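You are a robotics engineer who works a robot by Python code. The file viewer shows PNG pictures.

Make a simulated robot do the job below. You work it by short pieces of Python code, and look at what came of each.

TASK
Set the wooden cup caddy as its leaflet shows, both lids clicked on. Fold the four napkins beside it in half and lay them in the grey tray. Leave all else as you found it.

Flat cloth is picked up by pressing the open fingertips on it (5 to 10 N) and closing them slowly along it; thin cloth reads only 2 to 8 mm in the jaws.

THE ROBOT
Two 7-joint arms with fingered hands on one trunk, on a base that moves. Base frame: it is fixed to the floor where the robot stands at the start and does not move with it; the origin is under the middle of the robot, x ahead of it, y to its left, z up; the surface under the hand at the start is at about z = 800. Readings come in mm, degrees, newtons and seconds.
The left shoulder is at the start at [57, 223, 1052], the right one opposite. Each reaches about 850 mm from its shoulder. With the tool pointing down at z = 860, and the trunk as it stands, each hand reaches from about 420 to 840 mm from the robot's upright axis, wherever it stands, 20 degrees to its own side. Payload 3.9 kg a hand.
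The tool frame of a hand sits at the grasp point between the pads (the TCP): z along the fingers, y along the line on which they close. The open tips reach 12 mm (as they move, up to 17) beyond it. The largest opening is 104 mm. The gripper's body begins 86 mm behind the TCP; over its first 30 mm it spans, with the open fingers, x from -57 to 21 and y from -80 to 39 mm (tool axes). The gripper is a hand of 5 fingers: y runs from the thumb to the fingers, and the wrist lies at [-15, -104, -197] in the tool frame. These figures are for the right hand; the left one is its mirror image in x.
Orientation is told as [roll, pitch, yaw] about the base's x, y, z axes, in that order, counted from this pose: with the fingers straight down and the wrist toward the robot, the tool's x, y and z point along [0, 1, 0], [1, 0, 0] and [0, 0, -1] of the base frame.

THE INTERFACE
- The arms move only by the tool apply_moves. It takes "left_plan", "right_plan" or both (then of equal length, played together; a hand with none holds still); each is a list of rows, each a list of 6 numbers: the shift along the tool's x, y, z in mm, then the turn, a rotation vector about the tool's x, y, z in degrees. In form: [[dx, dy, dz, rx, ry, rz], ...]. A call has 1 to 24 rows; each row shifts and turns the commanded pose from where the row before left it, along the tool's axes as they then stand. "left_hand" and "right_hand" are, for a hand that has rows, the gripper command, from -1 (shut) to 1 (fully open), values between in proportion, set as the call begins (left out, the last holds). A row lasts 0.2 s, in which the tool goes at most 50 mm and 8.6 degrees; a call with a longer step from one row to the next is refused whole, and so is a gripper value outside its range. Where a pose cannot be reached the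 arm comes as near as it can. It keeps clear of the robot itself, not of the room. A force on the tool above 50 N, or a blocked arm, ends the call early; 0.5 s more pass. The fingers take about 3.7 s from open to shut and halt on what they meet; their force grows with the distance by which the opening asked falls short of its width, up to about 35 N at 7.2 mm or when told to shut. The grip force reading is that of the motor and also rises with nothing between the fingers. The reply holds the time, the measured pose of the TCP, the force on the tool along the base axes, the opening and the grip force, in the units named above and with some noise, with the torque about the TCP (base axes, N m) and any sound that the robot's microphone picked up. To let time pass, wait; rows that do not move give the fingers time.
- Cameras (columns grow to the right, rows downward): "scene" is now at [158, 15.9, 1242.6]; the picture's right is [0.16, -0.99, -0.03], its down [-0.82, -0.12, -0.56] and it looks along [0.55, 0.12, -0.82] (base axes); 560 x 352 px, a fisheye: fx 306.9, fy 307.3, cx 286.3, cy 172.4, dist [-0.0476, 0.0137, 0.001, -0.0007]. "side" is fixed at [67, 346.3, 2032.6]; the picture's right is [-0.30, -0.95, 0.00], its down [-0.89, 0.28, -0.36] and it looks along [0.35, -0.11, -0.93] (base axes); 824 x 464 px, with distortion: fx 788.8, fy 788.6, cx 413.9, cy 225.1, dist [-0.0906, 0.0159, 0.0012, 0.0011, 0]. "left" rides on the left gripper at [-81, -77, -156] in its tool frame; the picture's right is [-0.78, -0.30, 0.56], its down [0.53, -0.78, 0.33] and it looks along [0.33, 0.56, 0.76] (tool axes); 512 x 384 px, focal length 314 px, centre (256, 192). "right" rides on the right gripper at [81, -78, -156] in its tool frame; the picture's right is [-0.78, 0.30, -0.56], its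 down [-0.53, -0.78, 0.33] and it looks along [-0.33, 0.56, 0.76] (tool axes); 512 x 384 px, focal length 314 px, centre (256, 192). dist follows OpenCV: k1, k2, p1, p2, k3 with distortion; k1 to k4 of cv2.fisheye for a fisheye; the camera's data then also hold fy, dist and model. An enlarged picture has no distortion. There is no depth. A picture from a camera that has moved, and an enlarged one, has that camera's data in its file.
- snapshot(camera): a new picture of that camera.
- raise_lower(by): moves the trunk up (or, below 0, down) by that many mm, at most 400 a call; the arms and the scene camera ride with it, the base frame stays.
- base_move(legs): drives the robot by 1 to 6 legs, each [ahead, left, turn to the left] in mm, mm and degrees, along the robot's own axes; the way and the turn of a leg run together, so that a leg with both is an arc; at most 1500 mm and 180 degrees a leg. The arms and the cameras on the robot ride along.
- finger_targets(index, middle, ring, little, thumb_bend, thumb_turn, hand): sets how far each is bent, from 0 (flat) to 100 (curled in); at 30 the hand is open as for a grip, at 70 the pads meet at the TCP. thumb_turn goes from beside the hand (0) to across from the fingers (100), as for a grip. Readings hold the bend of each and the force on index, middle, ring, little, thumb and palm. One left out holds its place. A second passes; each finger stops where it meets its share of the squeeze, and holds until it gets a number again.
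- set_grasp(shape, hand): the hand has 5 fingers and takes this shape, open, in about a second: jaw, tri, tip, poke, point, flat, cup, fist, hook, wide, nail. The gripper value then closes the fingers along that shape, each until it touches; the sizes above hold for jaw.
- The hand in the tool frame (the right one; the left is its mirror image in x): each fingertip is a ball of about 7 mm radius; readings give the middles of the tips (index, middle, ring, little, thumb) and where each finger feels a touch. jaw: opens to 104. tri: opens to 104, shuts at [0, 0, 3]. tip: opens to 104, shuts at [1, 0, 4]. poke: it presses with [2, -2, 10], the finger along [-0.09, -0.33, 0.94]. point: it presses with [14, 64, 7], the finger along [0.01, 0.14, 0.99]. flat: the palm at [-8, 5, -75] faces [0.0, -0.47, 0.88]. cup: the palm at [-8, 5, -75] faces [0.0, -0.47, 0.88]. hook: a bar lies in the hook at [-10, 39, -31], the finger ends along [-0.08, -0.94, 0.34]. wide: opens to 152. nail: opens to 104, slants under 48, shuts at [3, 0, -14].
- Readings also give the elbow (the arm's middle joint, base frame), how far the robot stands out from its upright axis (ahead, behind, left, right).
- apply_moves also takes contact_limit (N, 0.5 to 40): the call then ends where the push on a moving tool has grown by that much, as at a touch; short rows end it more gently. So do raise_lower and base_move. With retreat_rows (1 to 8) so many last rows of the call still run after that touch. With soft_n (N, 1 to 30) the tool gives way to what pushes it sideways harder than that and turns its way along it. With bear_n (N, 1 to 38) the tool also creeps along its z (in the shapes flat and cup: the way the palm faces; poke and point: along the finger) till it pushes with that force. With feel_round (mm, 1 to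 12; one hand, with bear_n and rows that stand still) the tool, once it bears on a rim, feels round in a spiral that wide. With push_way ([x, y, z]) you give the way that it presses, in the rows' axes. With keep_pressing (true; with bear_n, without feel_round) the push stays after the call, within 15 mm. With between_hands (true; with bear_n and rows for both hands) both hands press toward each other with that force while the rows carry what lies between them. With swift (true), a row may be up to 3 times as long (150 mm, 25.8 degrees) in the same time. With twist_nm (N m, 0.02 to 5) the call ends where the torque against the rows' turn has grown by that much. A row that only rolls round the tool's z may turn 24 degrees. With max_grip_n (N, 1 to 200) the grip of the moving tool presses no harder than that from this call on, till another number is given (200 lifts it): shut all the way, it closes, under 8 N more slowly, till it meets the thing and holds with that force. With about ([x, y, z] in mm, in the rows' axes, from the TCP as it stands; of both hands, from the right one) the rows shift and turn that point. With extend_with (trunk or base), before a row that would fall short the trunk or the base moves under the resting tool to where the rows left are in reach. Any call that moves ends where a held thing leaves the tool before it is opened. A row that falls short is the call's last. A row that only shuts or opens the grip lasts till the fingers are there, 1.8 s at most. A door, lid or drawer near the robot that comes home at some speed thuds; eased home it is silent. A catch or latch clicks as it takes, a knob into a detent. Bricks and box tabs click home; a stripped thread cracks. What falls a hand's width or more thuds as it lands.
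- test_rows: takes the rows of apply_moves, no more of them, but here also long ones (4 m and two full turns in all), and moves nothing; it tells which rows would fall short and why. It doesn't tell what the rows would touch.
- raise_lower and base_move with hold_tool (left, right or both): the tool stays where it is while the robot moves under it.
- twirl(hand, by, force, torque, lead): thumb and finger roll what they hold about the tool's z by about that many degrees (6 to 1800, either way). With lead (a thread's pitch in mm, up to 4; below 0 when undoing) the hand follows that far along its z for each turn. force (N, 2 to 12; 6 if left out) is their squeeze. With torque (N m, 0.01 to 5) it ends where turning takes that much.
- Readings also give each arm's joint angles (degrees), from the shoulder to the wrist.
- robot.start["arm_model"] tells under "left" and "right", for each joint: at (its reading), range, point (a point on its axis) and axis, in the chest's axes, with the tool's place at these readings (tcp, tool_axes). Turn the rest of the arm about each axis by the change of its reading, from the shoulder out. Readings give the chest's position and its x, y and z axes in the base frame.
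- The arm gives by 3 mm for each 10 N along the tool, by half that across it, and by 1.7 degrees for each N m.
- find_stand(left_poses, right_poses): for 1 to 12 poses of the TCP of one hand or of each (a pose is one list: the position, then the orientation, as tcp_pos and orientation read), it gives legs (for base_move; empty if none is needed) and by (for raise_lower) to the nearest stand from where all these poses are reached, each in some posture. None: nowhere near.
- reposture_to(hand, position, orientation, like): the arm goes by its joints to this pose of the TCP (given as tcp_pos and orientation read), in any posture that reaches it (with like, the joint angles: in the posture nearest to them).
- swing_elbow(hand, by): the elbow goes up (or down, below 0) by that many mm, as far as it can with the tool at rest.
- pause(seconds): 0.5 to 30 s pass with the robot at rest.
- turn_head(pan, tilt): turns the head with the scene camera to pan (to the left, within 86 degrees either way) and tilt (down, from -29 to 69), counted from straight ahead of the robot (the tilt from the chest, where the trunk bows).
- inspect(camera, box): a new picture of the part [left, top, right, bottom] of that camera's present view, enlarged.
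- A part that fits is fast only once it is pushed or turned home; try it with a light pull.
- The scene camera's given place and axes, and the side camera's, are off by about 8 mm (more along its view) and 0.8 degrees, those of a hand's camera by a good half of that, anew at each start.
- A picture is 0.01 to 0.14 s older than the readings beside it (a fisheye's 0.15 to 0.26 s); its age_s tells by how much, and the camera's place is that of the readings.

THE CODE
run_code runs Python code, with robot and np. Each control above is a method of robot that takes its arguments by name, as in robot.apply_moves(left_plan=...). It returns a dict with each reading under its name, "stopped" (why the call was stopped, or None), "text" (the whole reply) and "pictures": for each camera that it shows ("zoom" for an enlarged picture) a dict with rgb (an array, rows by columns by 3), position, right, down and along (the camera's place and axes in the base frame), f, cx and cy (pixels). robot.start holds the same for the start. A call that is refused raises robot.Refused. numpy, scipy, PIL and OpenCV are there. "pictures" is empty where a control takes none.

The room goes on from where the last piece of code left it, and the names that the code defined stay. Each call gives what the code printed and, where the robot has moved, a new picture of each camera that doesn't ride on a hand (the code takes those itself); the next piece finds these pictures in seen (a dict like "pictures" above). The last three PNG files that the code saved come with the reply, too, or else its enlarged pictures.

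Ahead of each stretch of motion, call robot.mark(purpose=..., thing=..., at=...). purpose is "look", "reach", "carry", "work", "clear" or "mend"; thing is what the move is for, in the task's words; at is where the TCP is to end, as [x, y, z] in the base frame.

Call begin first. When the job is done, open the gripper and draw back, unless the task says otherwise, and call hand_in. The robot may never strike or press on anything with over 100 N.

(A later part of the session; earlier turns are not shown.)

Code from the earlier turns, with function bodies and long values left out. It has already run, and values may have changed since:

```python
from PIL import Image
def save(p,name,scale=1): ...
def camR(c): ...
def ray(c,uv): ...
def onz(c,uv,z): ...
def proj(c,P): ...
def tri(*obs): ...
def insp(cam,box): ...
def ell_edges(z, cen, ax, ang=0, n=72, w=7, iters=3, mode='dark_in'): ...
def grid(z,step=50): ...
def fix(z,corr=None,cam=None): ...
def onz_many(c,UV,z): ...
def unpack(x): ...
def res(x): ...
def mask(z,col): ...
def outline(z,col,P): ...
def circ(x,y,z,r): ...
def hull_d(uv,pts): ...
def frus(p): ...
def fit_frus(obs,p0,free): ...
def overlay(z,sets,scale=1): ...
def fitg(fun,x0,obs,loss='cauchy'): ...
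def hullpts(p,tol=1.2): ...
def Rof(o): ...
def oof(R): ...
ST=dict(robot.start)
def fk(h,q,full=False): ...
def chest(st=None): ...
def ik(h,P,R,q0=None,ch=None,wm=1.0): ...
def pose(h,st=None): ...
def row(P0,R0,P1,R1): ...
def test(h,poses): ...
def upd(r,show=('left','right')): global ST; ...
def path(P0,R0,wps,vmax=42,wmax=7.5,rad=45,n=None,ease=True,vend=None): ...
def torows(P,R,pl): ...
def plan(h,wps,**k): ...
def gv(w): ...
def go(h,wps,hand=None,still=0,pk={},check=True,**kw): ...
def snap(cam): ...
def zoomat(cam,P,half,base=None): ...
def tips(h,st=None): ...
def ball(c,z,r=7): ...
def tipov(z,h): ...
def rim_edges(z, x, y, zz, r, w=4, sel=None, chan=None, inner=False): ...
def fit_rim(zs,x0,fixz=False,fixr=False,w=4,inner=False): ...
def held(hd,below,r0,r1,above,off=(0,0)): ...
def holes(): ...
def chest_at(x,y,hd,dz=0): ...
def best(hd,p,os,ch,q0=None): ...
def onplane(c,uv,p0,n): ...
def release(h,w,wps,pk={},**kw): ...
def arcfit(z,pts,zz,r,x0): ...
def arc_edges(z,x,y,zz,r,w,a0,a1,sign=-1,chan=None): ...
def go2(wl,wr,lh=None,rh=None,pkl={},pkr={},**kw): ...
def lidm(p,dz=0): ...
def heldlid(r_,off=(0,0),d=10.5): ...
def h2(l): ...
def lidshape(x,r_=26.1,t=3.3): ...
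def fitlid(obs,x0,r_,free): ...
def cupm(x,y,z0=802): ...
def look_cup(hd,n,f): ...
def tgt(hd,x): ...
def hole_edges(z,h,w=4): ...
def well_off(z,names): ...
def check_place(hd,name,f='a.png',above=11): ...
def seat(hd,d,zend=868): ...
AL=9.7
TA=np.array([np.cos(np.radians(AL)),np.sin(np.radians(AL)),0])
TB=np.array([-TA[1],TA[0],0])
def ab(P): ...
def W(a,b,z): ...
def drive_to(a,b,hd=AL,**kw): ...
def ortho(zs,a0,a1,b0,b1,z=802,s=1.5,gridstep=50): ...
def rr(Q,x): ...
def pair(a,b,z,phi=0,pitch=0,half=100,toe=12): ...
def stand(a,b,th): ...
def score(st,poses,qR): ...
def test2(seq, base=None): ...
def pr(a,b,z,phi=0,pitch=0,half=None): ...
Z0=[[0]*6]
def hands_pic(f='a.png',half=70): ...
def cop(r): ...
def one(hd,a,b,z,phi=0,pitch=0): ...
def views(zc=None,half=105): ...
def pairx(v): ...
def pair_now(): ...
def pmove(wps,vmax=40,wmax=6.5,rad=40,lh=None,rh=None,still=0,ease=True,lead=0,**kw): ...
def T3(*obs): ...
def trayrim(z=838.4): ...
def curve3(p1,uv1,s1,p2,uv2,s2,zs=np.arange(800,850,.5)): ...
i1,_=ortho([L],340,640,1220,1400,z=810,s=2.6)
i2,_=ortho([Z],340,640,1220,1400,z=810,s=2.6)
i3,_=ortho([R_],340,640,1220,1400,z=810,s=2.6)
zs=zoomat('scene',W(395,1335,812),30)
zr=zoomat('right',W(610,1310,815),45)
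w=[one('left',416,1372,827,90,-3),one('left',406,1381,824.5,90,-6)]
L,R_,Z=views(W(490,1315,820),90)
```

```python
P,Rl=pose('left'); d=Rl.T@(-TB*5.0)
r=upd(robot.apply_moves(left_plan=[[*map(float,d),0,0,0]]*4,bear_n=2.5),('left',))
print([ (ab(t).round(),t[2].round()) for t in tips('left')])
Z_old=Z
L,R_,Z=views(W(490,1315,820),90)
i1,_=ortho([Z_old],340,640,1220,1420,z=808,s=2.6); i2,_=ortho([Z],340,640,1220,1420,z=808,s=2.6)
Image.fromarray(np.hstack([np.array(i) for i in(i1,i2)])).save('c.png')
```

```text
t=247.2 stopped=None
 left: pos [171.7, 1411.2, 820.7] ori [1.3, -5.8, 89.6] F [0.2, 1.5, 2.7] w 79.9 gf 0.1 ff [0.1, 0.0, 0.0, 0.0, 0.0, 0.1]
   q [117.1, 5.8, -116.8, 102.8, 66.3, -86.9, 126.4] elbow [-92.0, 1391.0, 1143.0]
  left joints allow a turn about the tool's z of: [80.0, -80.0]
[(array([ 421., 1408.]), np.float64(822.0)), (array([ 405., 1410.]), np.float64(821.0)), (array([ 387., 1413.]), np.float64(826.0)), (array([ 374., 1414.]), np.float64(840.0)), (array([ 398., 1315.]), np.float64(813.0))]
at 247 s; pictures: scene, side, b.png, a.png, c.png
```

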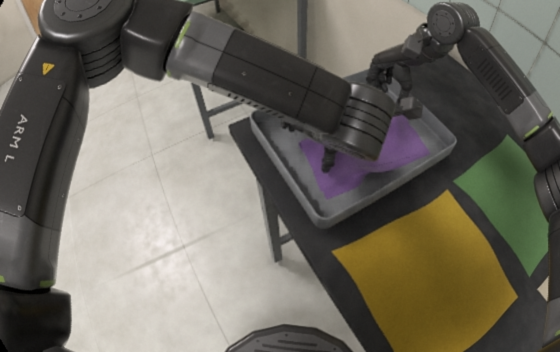

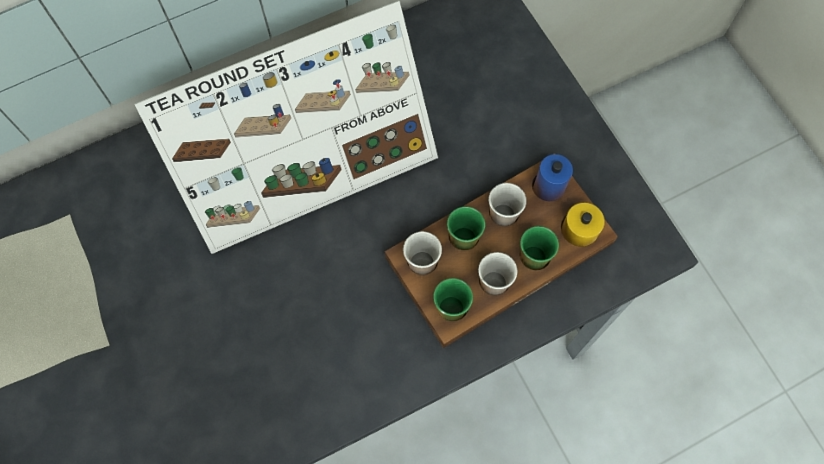

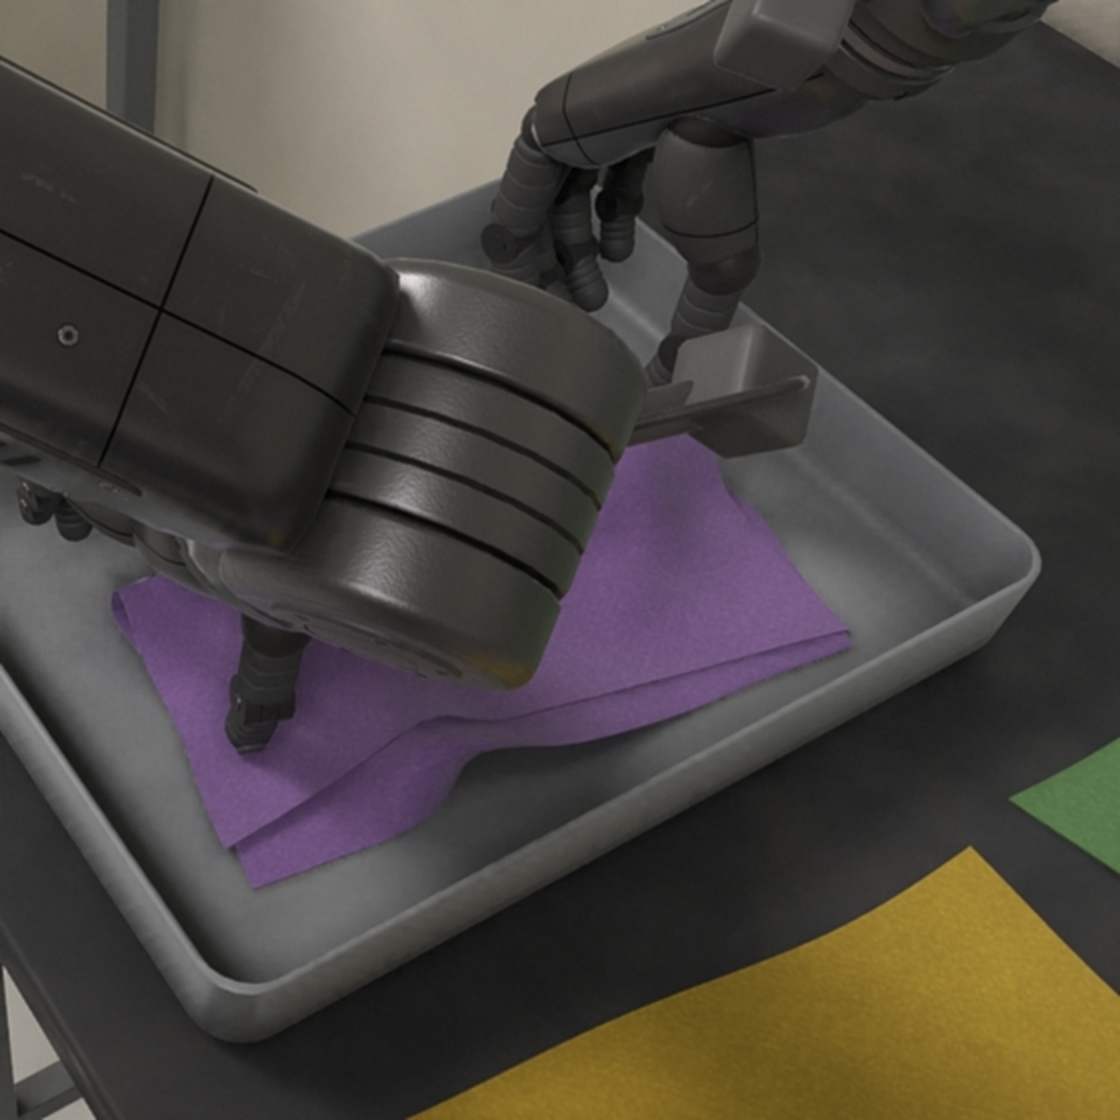

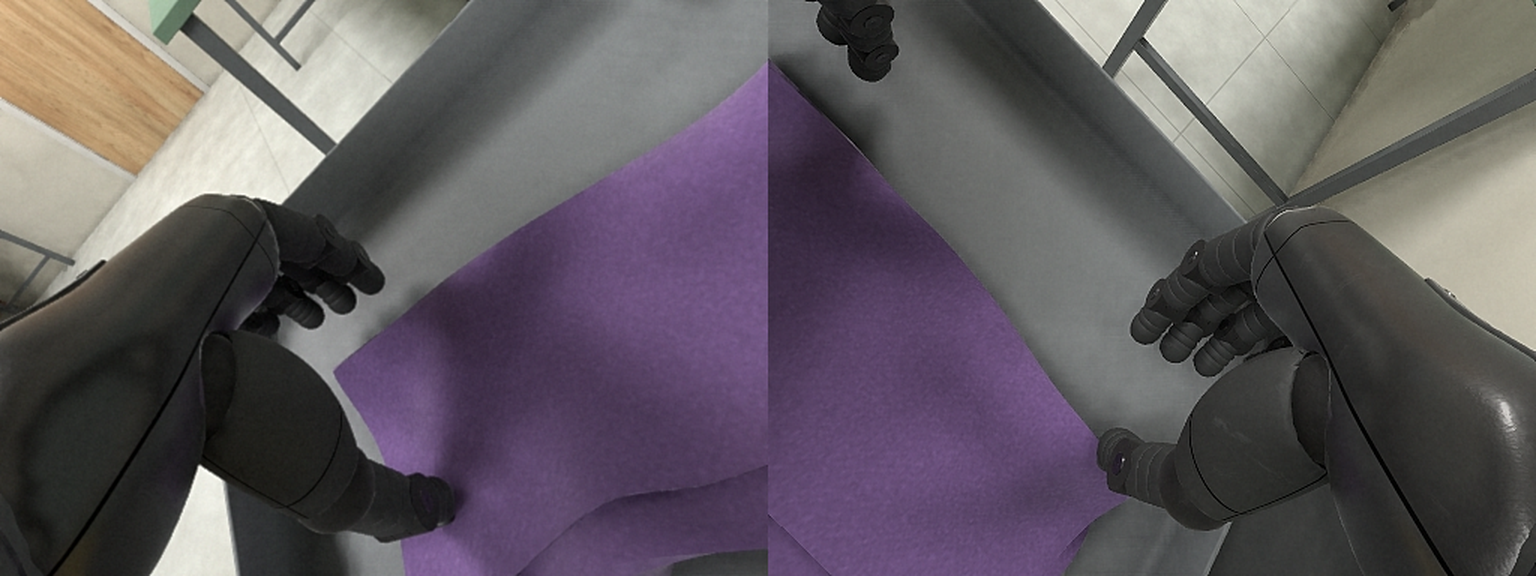

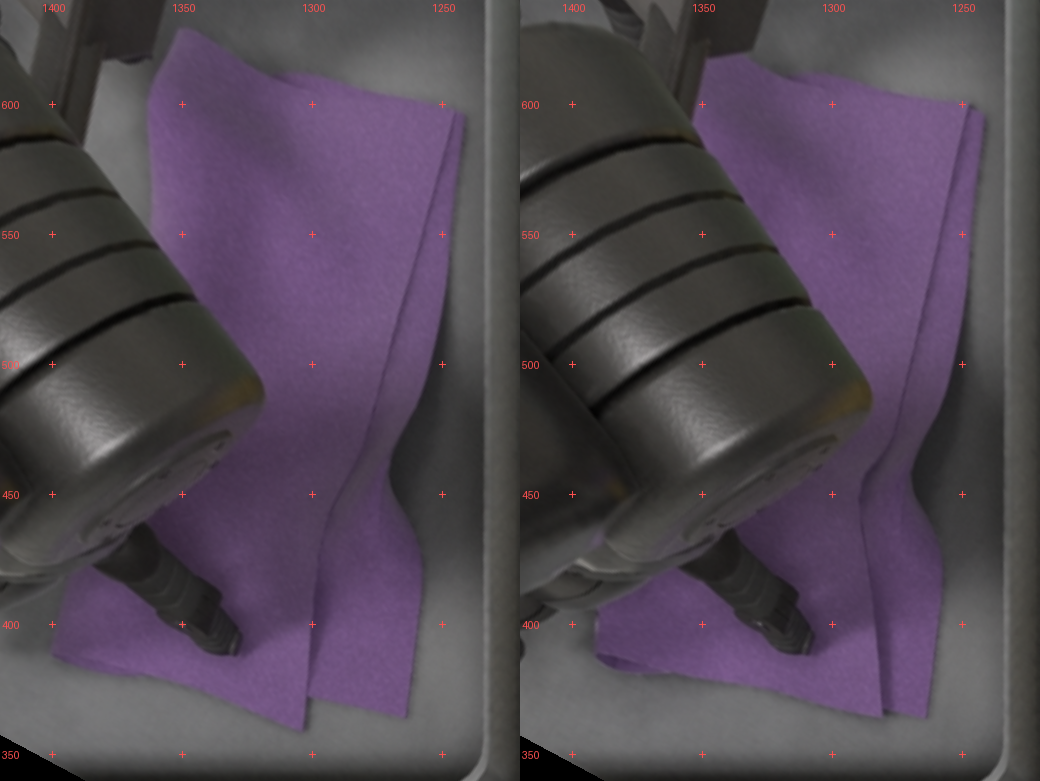

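```python
P,Rl=pose('left'); d=Rl.T@(-TB*4.0-TA*0.9)
r=upd(robot.apply_moves(left_plan=[[*map(float,d),0,0,0]]*4,bear_n=2.5),('left',))
print([ (ab(t).round(),t[2].round()) for t in tips('left')])
Z_old=Z
L,R_,Z=views(W(490,1315,820),90)
i1,_=ortho([L],340,640,1220,1420,z=808,s=2.4); i2,_=ortho([Z],340,640,1220,1420,z=808,s=2.4); i3,_=ortho([R_],340,640,1220,1420,z=808,s=2.4)
Image.fromarray(np.hstack([np.array(i) for i in(i1,i2,i3)])).save('c.png')
```

```text
t=248.8 stopped=None
 left: pos [170.8, 1394.9, 821.1] ori [1.2, -5.7, 89.6] F [0.1, 2.3, 5.1] w 81.6 gf 0.0 ff [0.0, 0.1, 0.0, 0.1, 0.0, 0.0]
   q [117.1, 4.9, -115.9, 104.7, 66.8, -88.7, 128.7] elbow [-87.0, 1388.0, 1143.0]
  left joints allow a turn about the tool's z of: [80.0, -70.0]
[(array([ 418., 1392.]), np.float64(822.0)), (array([ 401., 1394.]), np.float64(822.0)), (array([ 384., 1397.]), np.float64(827.0)), (array([ 371., 1398.]), np.float64(841.0)), (array([ 395., 1301.]), np.float64(814.0))]
at 249 s; pictures: scene, side, b.png, a.png, c.png
```

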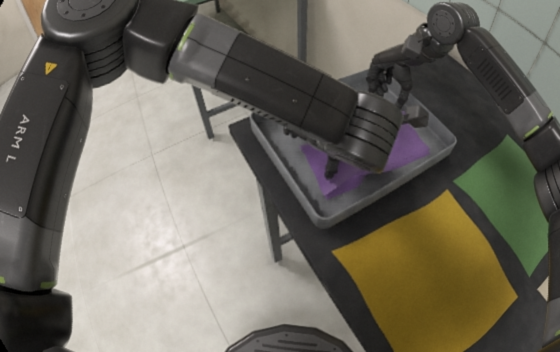

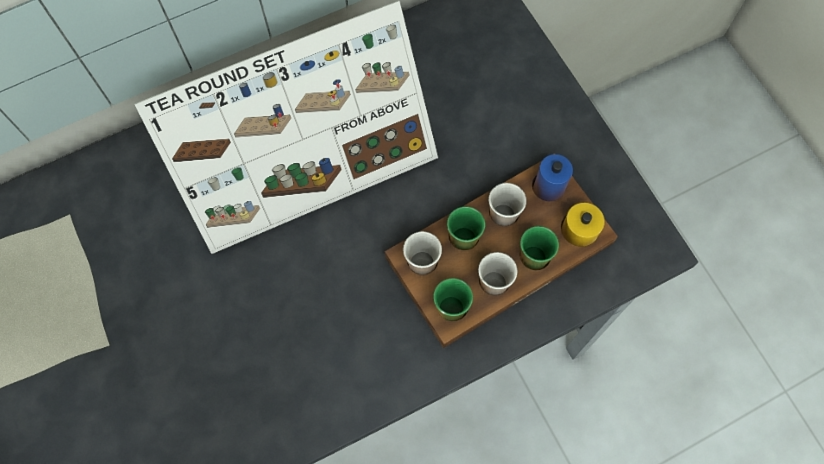

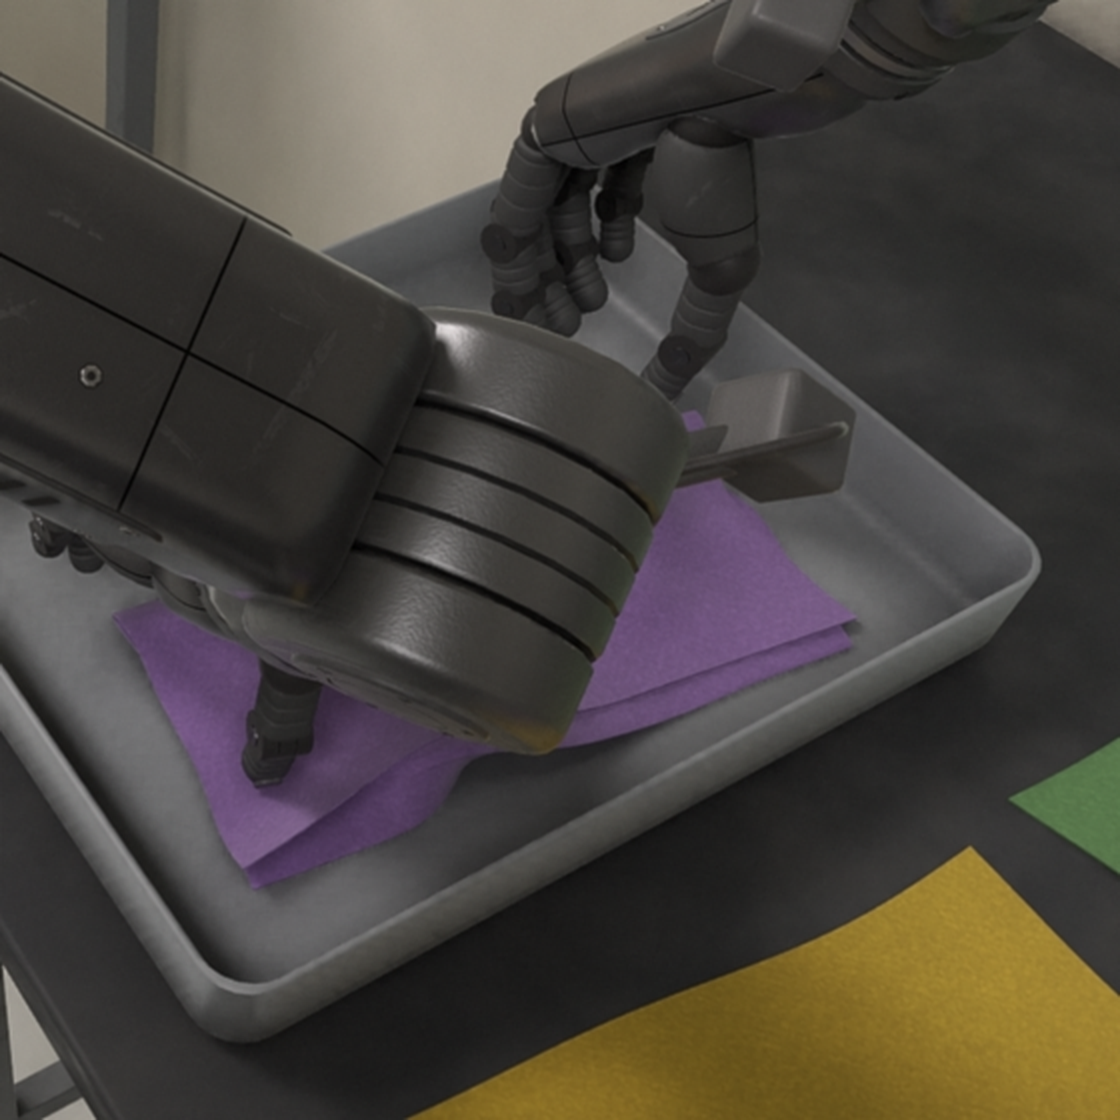

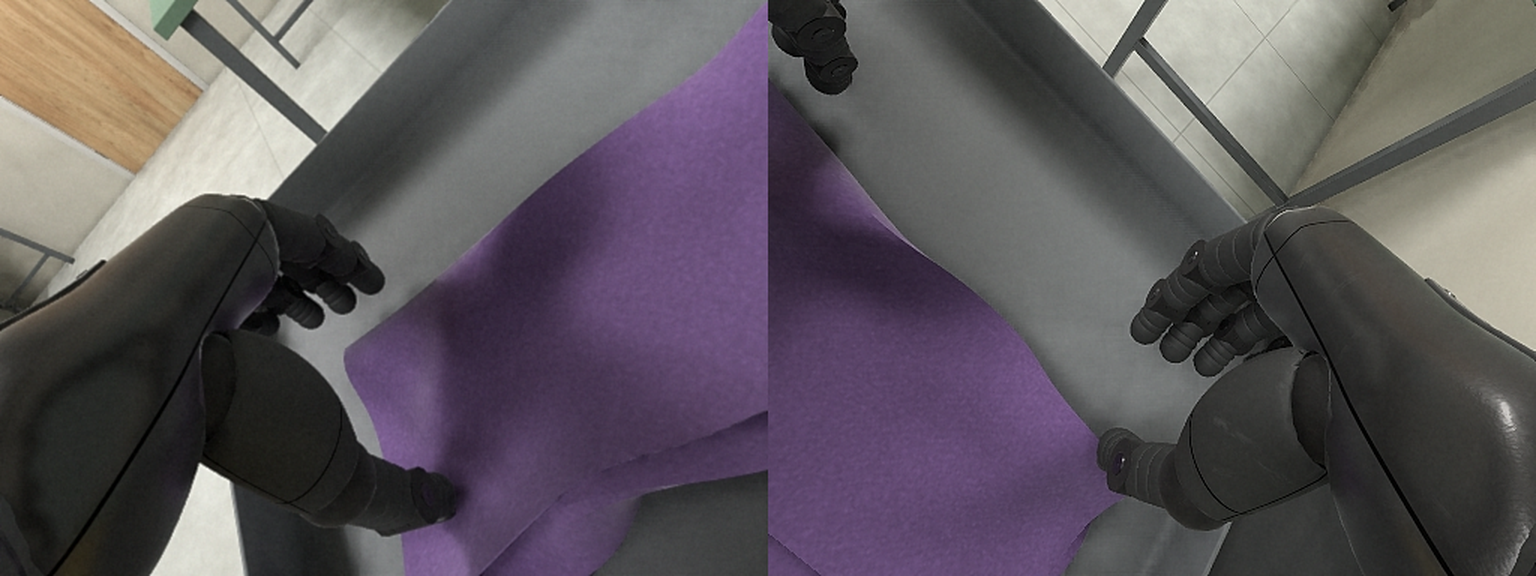

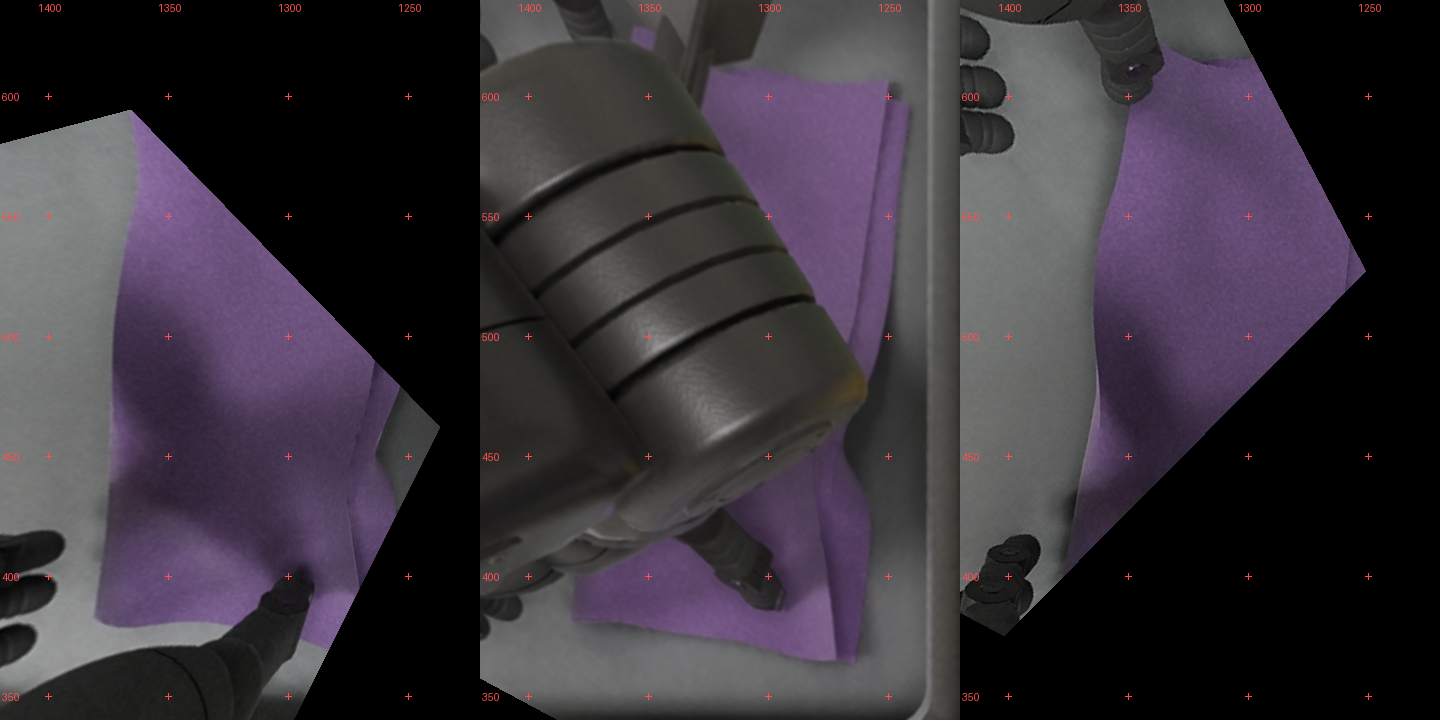

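```python
Pl,Rl=pose('left')
wl=[(Pl+[0,0,30],None),one('left',372,1345,900,90,0)]
wr=[one('right',580,1346,850,90,0),one('right',578,1345,821,90,-4)]
robot.mark(purpose='work',thing='purple napkin',at=[float(x) for x in wr[-1][0]])
go2(wl,wr,pkl=dict(vmax=25,rad=15),pkr=dict(vmax=9,rad=10))
print([ (ab(t).round(),t[2].round()) for t in tips('right')])
L,R_,Z=views(W(490,1315,820),90)
```

```text
t=251.2 stopped=None
 left: pos [140.1, 1386.7, 898.1] ori [0.0, -0.6, 89.6] F [0.1, 0.1, -0.1] w 80.4 gf 0.0 ff [0.0, 0.1, 0.1, 0.1, 0.0, 0.1]
   q [125.1, 14.3, -108.0, 111.2, 76.9, -90.4, 122.1] elbow [-144.0, 1393.1, 1185.0]
 right: pos [343.7, 1423.3, 821.8] ori [-1.0, -3.8, 109.6] F [-0.9, 0.6, -0.3] w 35.5 gf 0.2 ff [0.1, 0.0, 0.1, 0.0, 0.0, 0.0]
   q [74.8, 39.5, -59.9, 90.7, 72.1, -62.5, -3.5] elbow [459.0, 1026.0, 951.0]
  left joints allow a turn about the tool's z of: [260.0, -100.0]
  right joints allow a turn about the tool's z of: [190.0, -100.0]
[(array([ 569., 1369.]), np.float64(820.0)), (array([ 586., 1372.]), np.float64(820.0)), (array([ 601., 1375.]), np.float64(823.0)), (array([ 616., 1379.]), np.float64(836.0)), (array([ 583., 1321.]), np.float64(817.0))]
at 251 s; pictures: scene, side, b.png, a.png
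```

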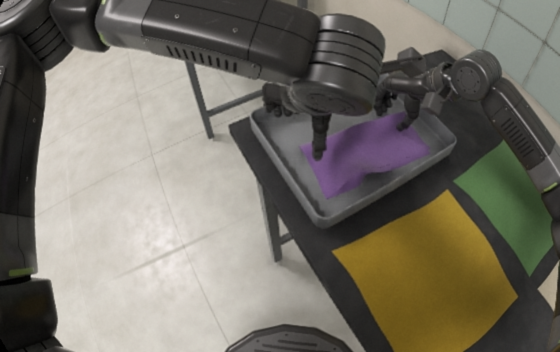

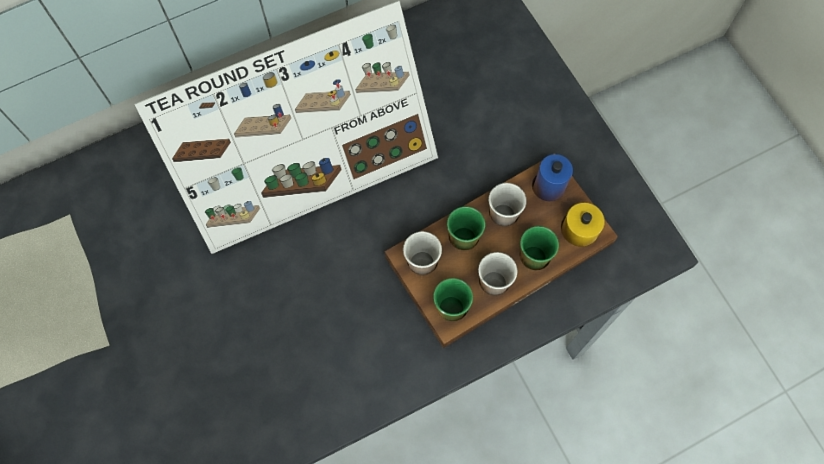

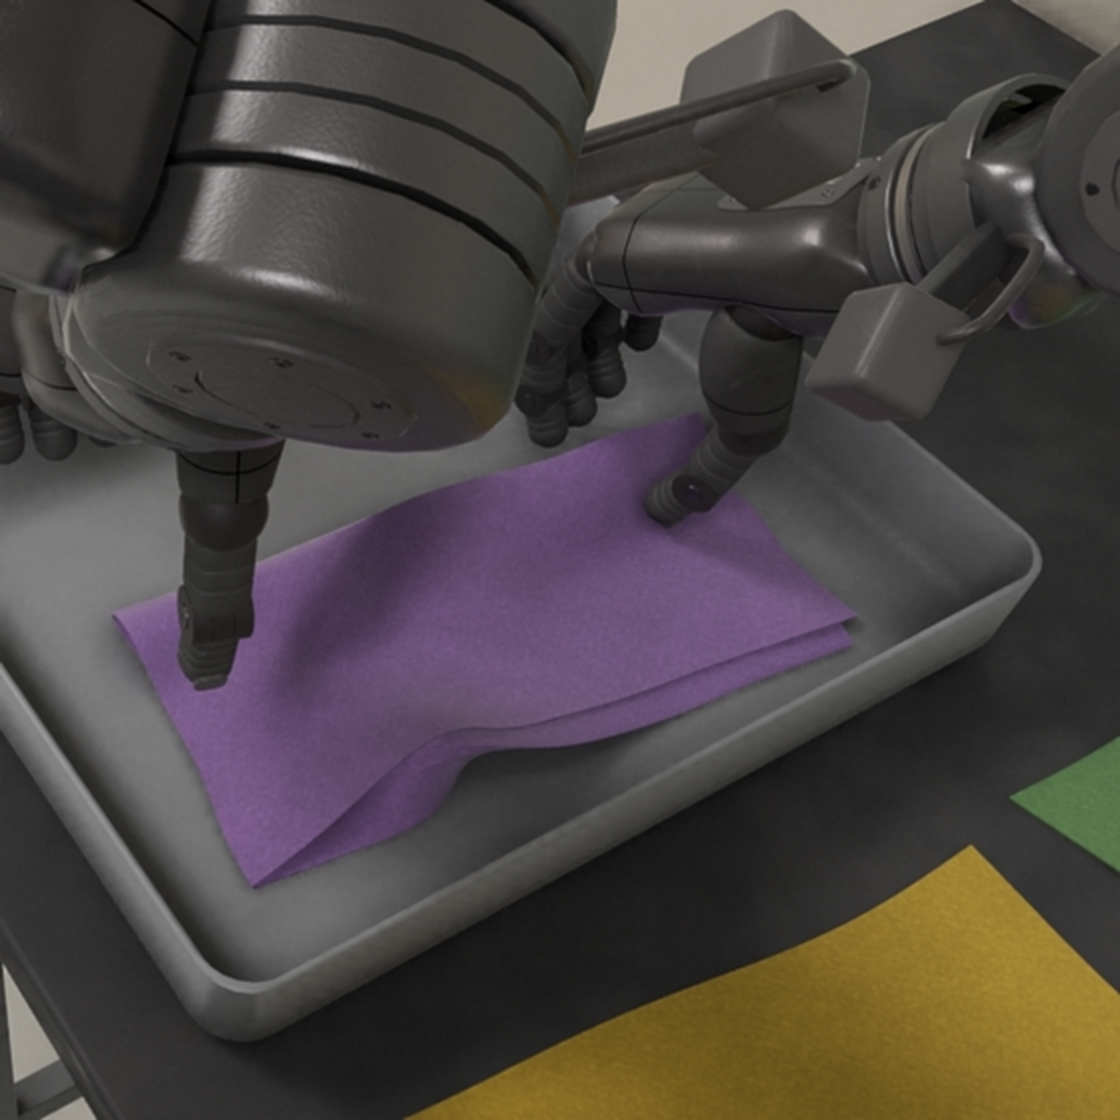

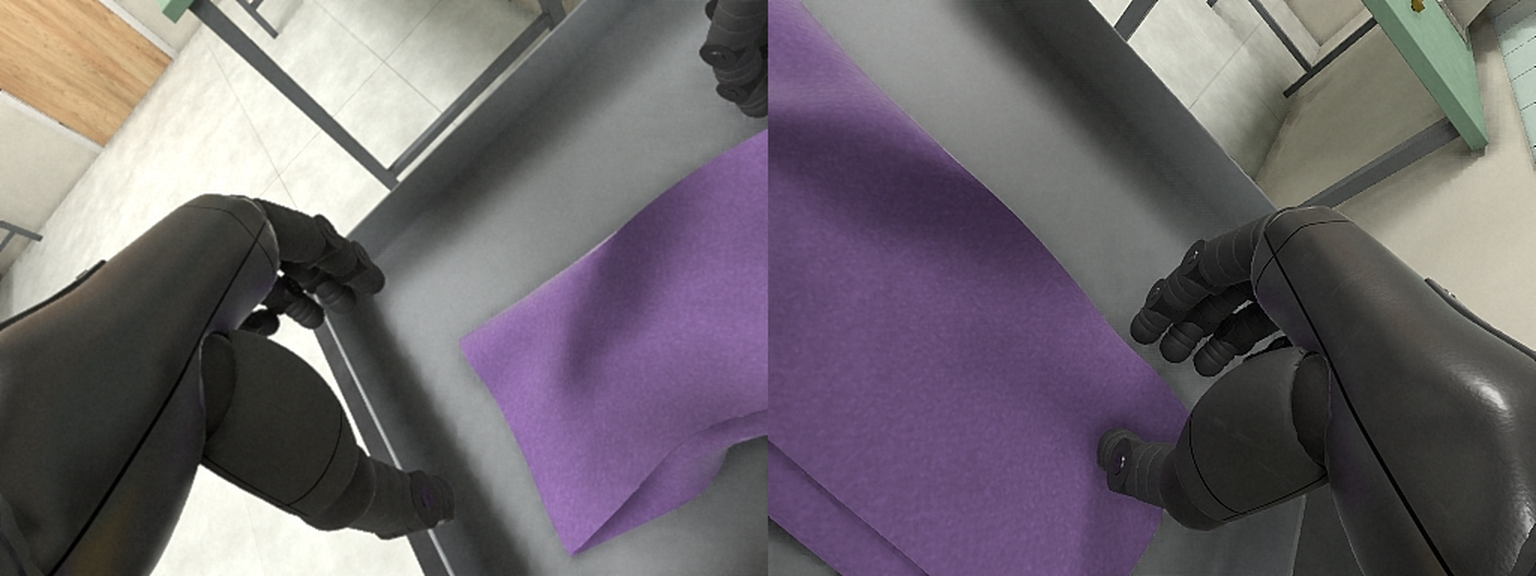

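```python
print(ST['chest position'],ST['trunk travel left (down, up)'],ST['stands out'])
def sc2(st,poses):
    ch=stand(*st); o=[]
    for hd in('left','right'):
        q=np.array(ST[hd+'_joint angles']); ms=[]
        for pp in poses:
            q,e,m,el=ik(hd,*pp[hd],ch=ch,q0=q); ms.append(round(m) if e<1.5 else -round(e))
        o.append(ms)
    return o
ys=[pr(443,1061,900,85.5,0,96),pr(443,1061,808,85.5,0,96),pr(443,1061,1020,87,0,103)]
for st in [(66,680,53),(66,700,53),(50,720,50),(30,760,45),(20,800,40),(108,944,53),(20,900,30)]:
    print(st,sc2(st,ys))
lay=[pr(487,1290,1020,90,0,103),pr(487,1290,930,90,0,103),pr(487,1385,826,90,10,103),pr(487,1420,860,90,10,103)]
for st in [(110,945,53),(110,1000,53),(110,1030,53),(110,1000,45),(110,1050,45)]:
    print(st,sc2(st,lay))
print(test2([pr(480,1345,900,90,0,100)]+[(p,(66,690,53)) for p in ys]+[(p,(110,1000,53)) for p in lay]))
```

```text
[-40.9, 968.2, 1057.8] [-176.0, 216.0] [670.0, 420.0, 350.0, 500.0]
(66, 680, 53) [[27, 31, 20], [40, 49, 25]]
(66, 700, 53) [[25, 29, 20], [40, 45, 27]]
(50, 720, 50) [[24, 28, 20], [40, 47, 27]]
(30, 760, 45) [[20, 25, 19], [40, 49, 25]]
(20, 800, 40) [[20, 24, 19], [39, 49, 25]]
(108, 944, 53) [[1, -8, 10], [5, 5, 16]]
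(20, 900, 30) [[19, 11, 17], [38, 44, 25]]
(110, 945, 53) [[20, 25, 34, 35], [26, 36, 39, 37]]
(110, 1000, 53) [[20, 23, 33, 35], [24, 35, 37, 34]]
(110, 1030, 53) [[19, 19, 33, 34], [26, 34, 38, 35]]
(110, 1000, 45) [[19, 26, 29, 30], [25, 34, 37, 35]]
(110, 1050, 45) [[19, 21, 27, 29], [24, 34, 36, 33]]
every row is in reach
at 251 s; pictures: scene, side
```

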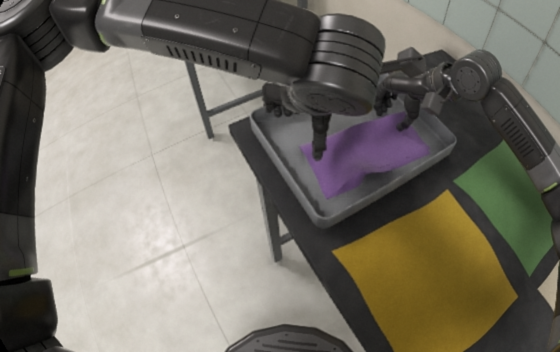

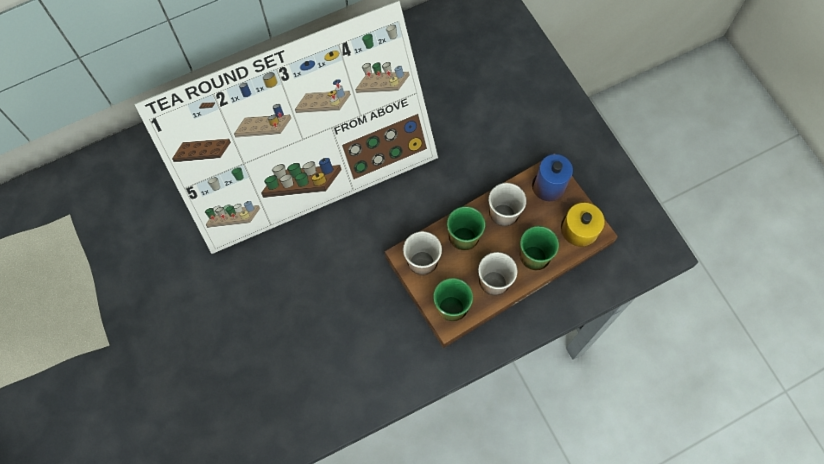

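```python
T=pr(485,1335,895,85.5,0,97)
Pr,Rr=pose('right')
robot.mark(purpose='clear',thing='purple napkin',at=[float(x) for x in T['right'][0]])
go2([T['left']],[(Pr+[0,0,35],None),T['right']],rh=gv(80),pkl=dict(vmax=25),pkr=dict(vmax=25,rad=15))
robot.mark(purpose='reach',thing='yellow napkin',at=[float(x) for x in W(443,1061,895)])
drive_to(66,672,AL+53)
print(pair_now())
S=snap('scene')
z1=zoomat('scene',W(443,1051,802),135,S)
L=snap('left'); R_=snap('right')
i1,_=ortho([z1],280,620,880,1230,z=802,s=2.2); i2,_=ortho([L,R_],280,620,880,1230,z=802,s=2.2)
Image.fromarray(np.hstack([np.array(i) for i in(i1,i2)])).save('c.png')
```

```text
t=252.8 stopped=None
 left: pos [156.0, 1389.2, 895.2] ori [0.1, 0.2, 85.2] F [-0.1, 0.1, -0.4] w 80.4 gf 0.1 ff [0.1, 0.0, 0.0, 0.1, 0.0, 0.0]
   q [124.1, 13.6, -107.6, 108.9, 75.6, -87.9, 117.1] elbow [-139.0, 1394.0, 1180.0]
 right: pos [349.8, 1406.0, 894.1] ori [0.4, -0.1, 105.3] F [-0.7, 0.4, -0.1] w 81.1 gf 0.1 ff [0.0, 0.0, 0.0, 0.0, 0.0, 0.1]
   q [83.8, 40.5, -59.1, 92.7, 75.9, -73.5, 4.1] elbow [467.0, 1033.0, 990.0]
  left joints allow a turn about the tool's z of: [250.0, -100.0]
  right joints allow a turn about the tool's z of: [180.0, -90.0]
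t=255.5 stopped=None
 left: pos [160.6, 1111.5, 894.8] ori [0.1, 0.2, 85.2] F [-0.1, 0.4, 0.2] w 80.4 gf 0.0 ff [0.0, 0.0, 0.0, 0.0, 0.0, 0.1]
   q [124.0, 13.6, -107.6, 108.9, 75.6, -87.9, 117.1] elbow [-134.0, 1117.0, 1179.0]
 right: pos [354.4, 1128.5, 893.9] ori [0.4, -0.1, 105.3] F [-0.5, 0.5, -0.4] w 81.1 gf 0.1 ff [0.0, 0.0, 0.0, 0.1, 0.1, 0.0]
   q [83.8, 40.5, -59.0, 92.5, 75.9, -73.5, 4.0] elbow [471.0, 755.0, 990.0]
base [-52.5, 675.6, 62.5] [ 62.1 674.8]
[ 442.6 1061.   894.8   85.6    0.1   97.3   -0.9   -0.8]
at 255 s; pictures: scene, side, c.png
```

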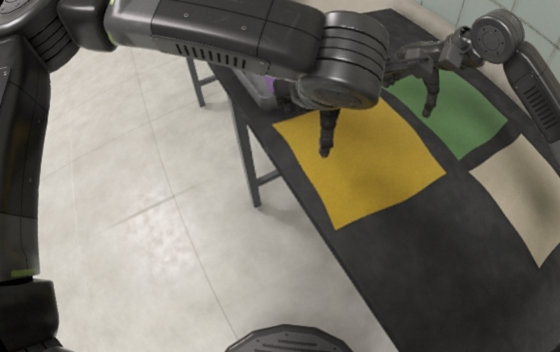

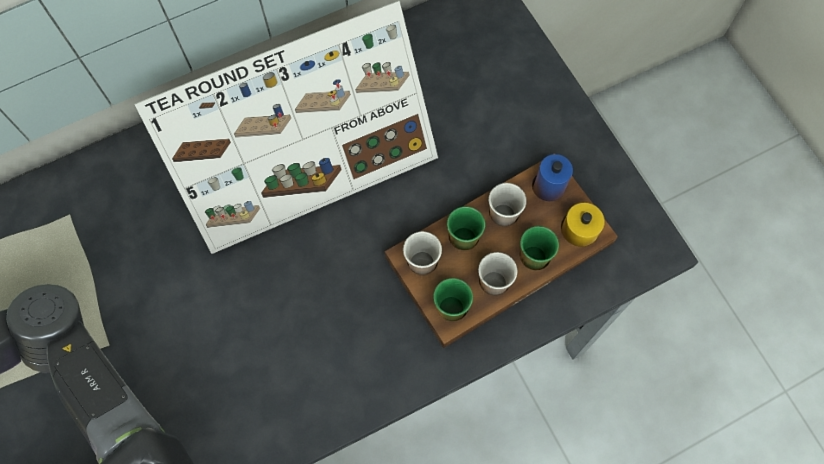

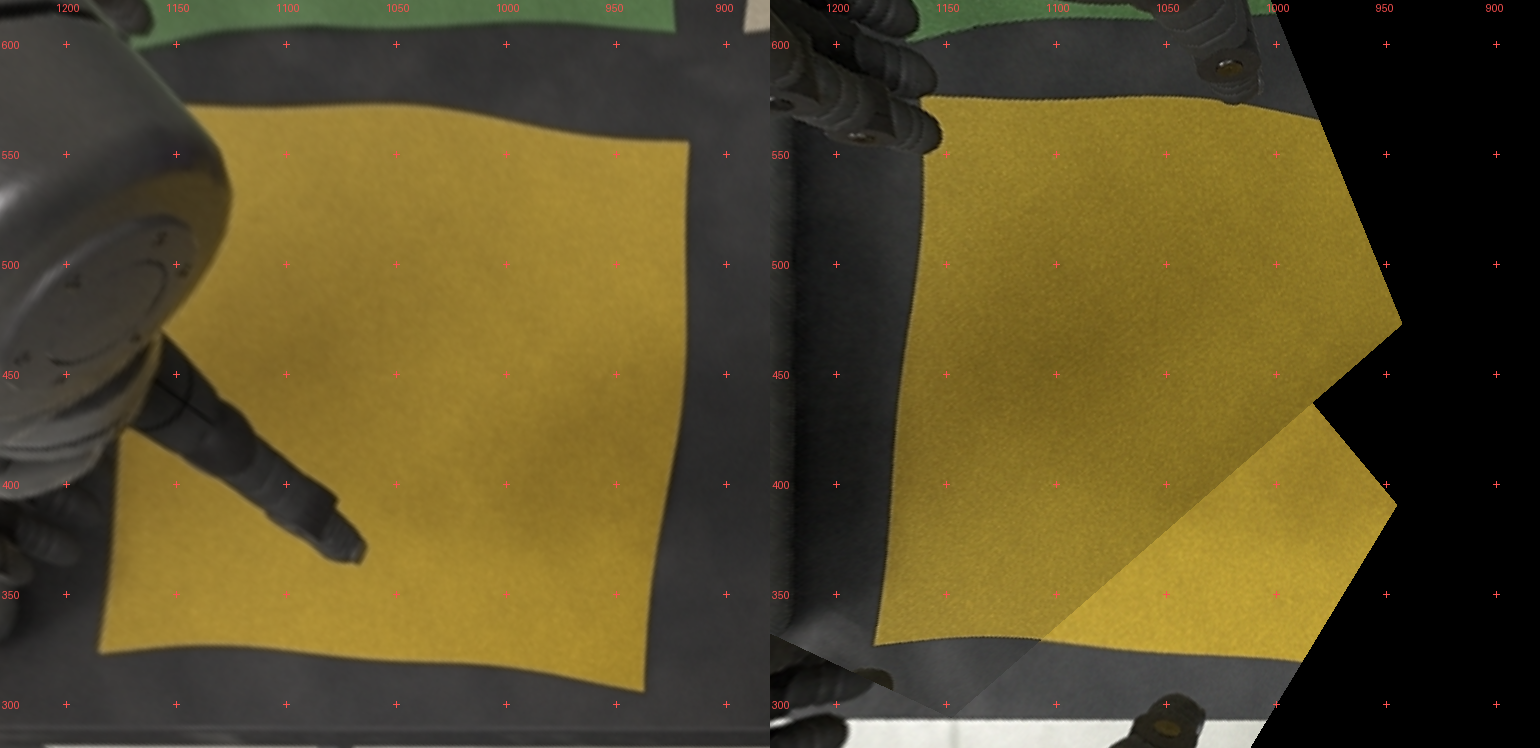

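```python
robot.mark(purpose='reach',thing='yellow napkin',at=[float(x) for x in W(449,1061,812)])
pmove([(449,1061.5,816,85,-0.5,96,0,0)],vmax=25)
r=upd(robot.apply_moves(left_plan=Z0*6,right_plan=Z0*6,bear_n=9))
print(pair_now())
for h in('left','right'): print([ (ab(t).round().tolist(),float(t[2].round(1))) for t in tips(h)], r[h+'_finger forces'])
Z_pre=zoomat('scene',W(443,1051,802),135)
```

```text
t=257.1 stopped=None
 left: pos [167.8, 1114.0, 816.3] ori [0.1, -0.6, 84.7] F [0.1, 0.1, 0.1] w 80.4 gf 0.1 ff [0.0, 0.0, 0.1, 0.0, 0.0, 0.0]
   q [116.1, 10.3, -114.1, 107.6, 66.0, -84.0, 123.1] elbow [-110.0, 1124.0, 1136.0]
 right: pos [359.7, 1129.8, 816.1] ori [-0.1, -0.2, 104.8] F [-0.6, 0.2, -0.4] w 81.1 gf 0.0 ff [0.0, 0.0, 0.1, 0.1, 0.1, 0.0]
   q [75.5, 41.2, -61.1, 92.2, 70.4, -65.4, 2.4] elbow [467.0, 741.0, 955.0]
  left joints allow a turn about the tool's z of: [80.0, -80.0]
  right joints allow a turn about the tool's z of: [180.0, -100.0]
pair [ 449.  1061.5  816.3   85.1   -0.4   96.3   -0.2   -0.1]
t=258.9 stopped=None
 left: pos [168.2, 1114.4, 811.9] ori [-0.1, -0.5, 84.8] F [-0.5, 0.9, 9.6] w 83.3 gf 7.4 ff [0.0, 0.1, 0.0, 0.1, 0.1, 0.1]
   q [115.2, 10.2, -114.3, 106.9, 65.4, -83.7, 123.0] elbow [-109.0, 1125.0, 1131.0]
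 right: pos [359.0, 1130.4, 811.5] ori [-0.3, -0.7, 104.8] F [-0.6, -0.1, 9.8] w 78.5 gf 0.1 ff [0.0, 0.1, 0.1, 0.1, 0.0, 0.0]
   q [74.8, 41.0, -61.1, 91.8, 70.0, -64.4, 2.0] elbow [466.0, 741.0, 952.0]
  left_mean force: [-0.38, 0.62, 7.56]
  right_mean force: [-0.51, 0.26, 7.0]
  left joints allow a turn about the tool's z of: [80.0, -80.0]
  right joints allow a turn about the tool's z of: [180.0, -100.0]
[ 448.9 1062.   811.9   85.1   -0.6   95.7   -0.4   -0. ]
[([372.0, 1114.0], 808.7), ([355.0, 1118.0], 808.4), ([338.0, 1123.0], 812.7), ([324.0, 1127.0], 825.8), ([341.0, 1024.0], 808.1)] [0.0, 0.1, 0.0, 0.1, 0.1, 0.1]
[([534.0, 1100.0], 808.2), ([551.0, 1101.0], 808.7), ([567.0, 1104.0], 811.6), ([583.0, 1106.0], 827.2), ([549.0, 1005.0], 807.7)] [0.0, 0.1, 0.1, 0.1, 0.0, 0.0]
at 259 s; pictures: scene, side, 589_zoom.png
```

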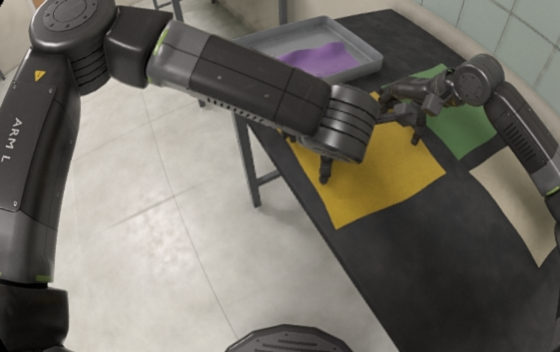

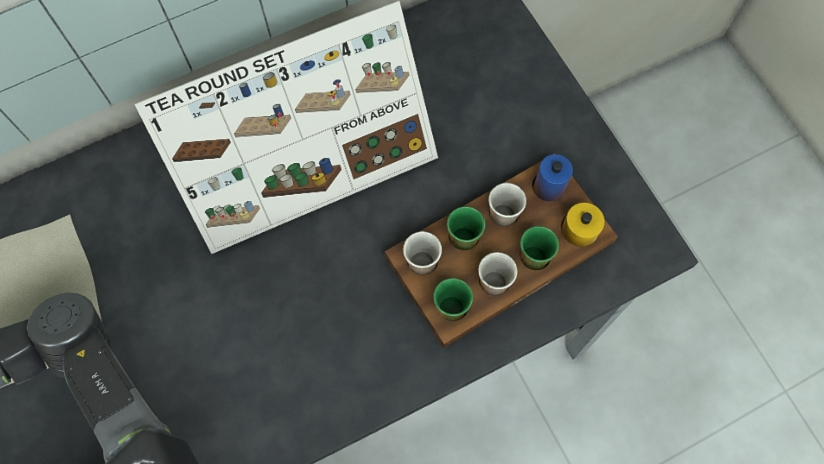

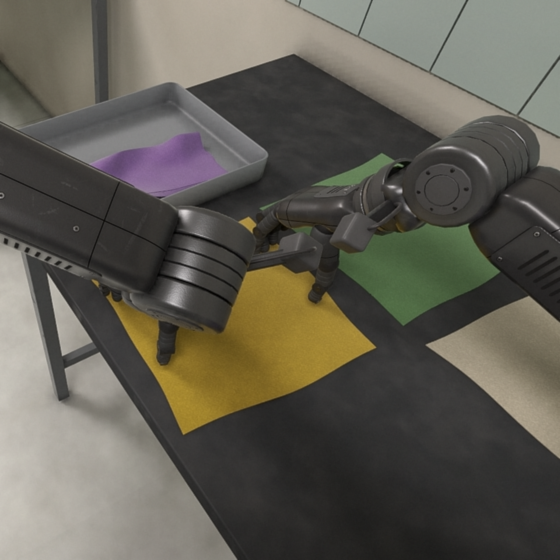

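```python
robot.mark(purpose='work',thing='yellow napkin',at=[float(x) for x in W(449,1061,812)])
r=upd(robot.apply_moves(left_plan=Z0*10,right_plan=Z0*10,left_hand=-1,right_hand=-1,bear_n=9,max_grip_n=15))
print(pair_now())
for h in('left','right'): print([ (ab(t).round().tolist(),float(t[2].round(1))) for t in tips(h)], r[h+'_finger forces'])
L,R_,Z=views(W(443,1051,802),105)
i1,_=ortho([Z],280,620,880,1230,z=802,s=2.2); i2,_=ortho([L,R_],280,620,880,1230,z=802,s=2.2)
Image.fromarray(np.hstack([np.array(i) for i in(i1,i2)])).save('c.png')
```

```text
t=263.4 stopped=None
 left: pos [168.9, 1115.8, 811.7] ori [-0.2, -1.3, 84.7] F [2.5, 4.0, 10.3] w 7.9 gf 15.3 ff [0.1, 0.0, 0.0, 0.0, 0.0, 0.1]
   q [115.2, 10.1, -114.4, 107.1, 64.5, -84.1, 123.5] elbow [-108.0, 1125.0, 1131.0]
 right: pos [357.5, 1131.7, 811.6] ori [-0.2, -1.3, 104.8] F [-1.6, 3.6, 10.7] w 11.5 gf 15.7 ff [0.7, 0.0, 0.0, 0.0, 0.0, 0.0]
   q [74.5, 41.2, -60.9, 92.2, 69.8, -63.7, 2.2] elbow [466.0, 739.0, 951.0]
  left_mean force: [1.43, 3.16, 9.59]
  right_mean force: [-1.12, 1.65, 8.62]
  right_touch: [[9.5, 7.0, 11.4], None, None, None, None]
  left joints allow a turn about the tool's z of: [80.0, -80.0]
  right joints allow a turn about the tool's z of: [180.0, -100.0]
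[ 448.8 1063.2  811.7   85.    -1.3   94.6   -0.1    0.2]
[([362.0, 1081.0], 807.7), ([346.0, 1083.0], 808.9), ([330.0, 1086.0], 810.5), ([315.0, 1089.0], 824.5), ([356.0, 1068.0], 811.7)] [0.1, 0.0, 0.0, 0.0, 0.0, 0.1]
[([537.0, 1061.0], 809.4), ([553.0, 1068.0], 809.8), ([570.0, 1064.0], 810.7), ([585.0, 1067.0], 823.5), ([542.0, 1047.0], 810.9)] [0.7, 0.0, 0.0, 0.0, 0.0, 0.0]
at 264 s; pictures: scene, side, b.png, a.png, c.png
```

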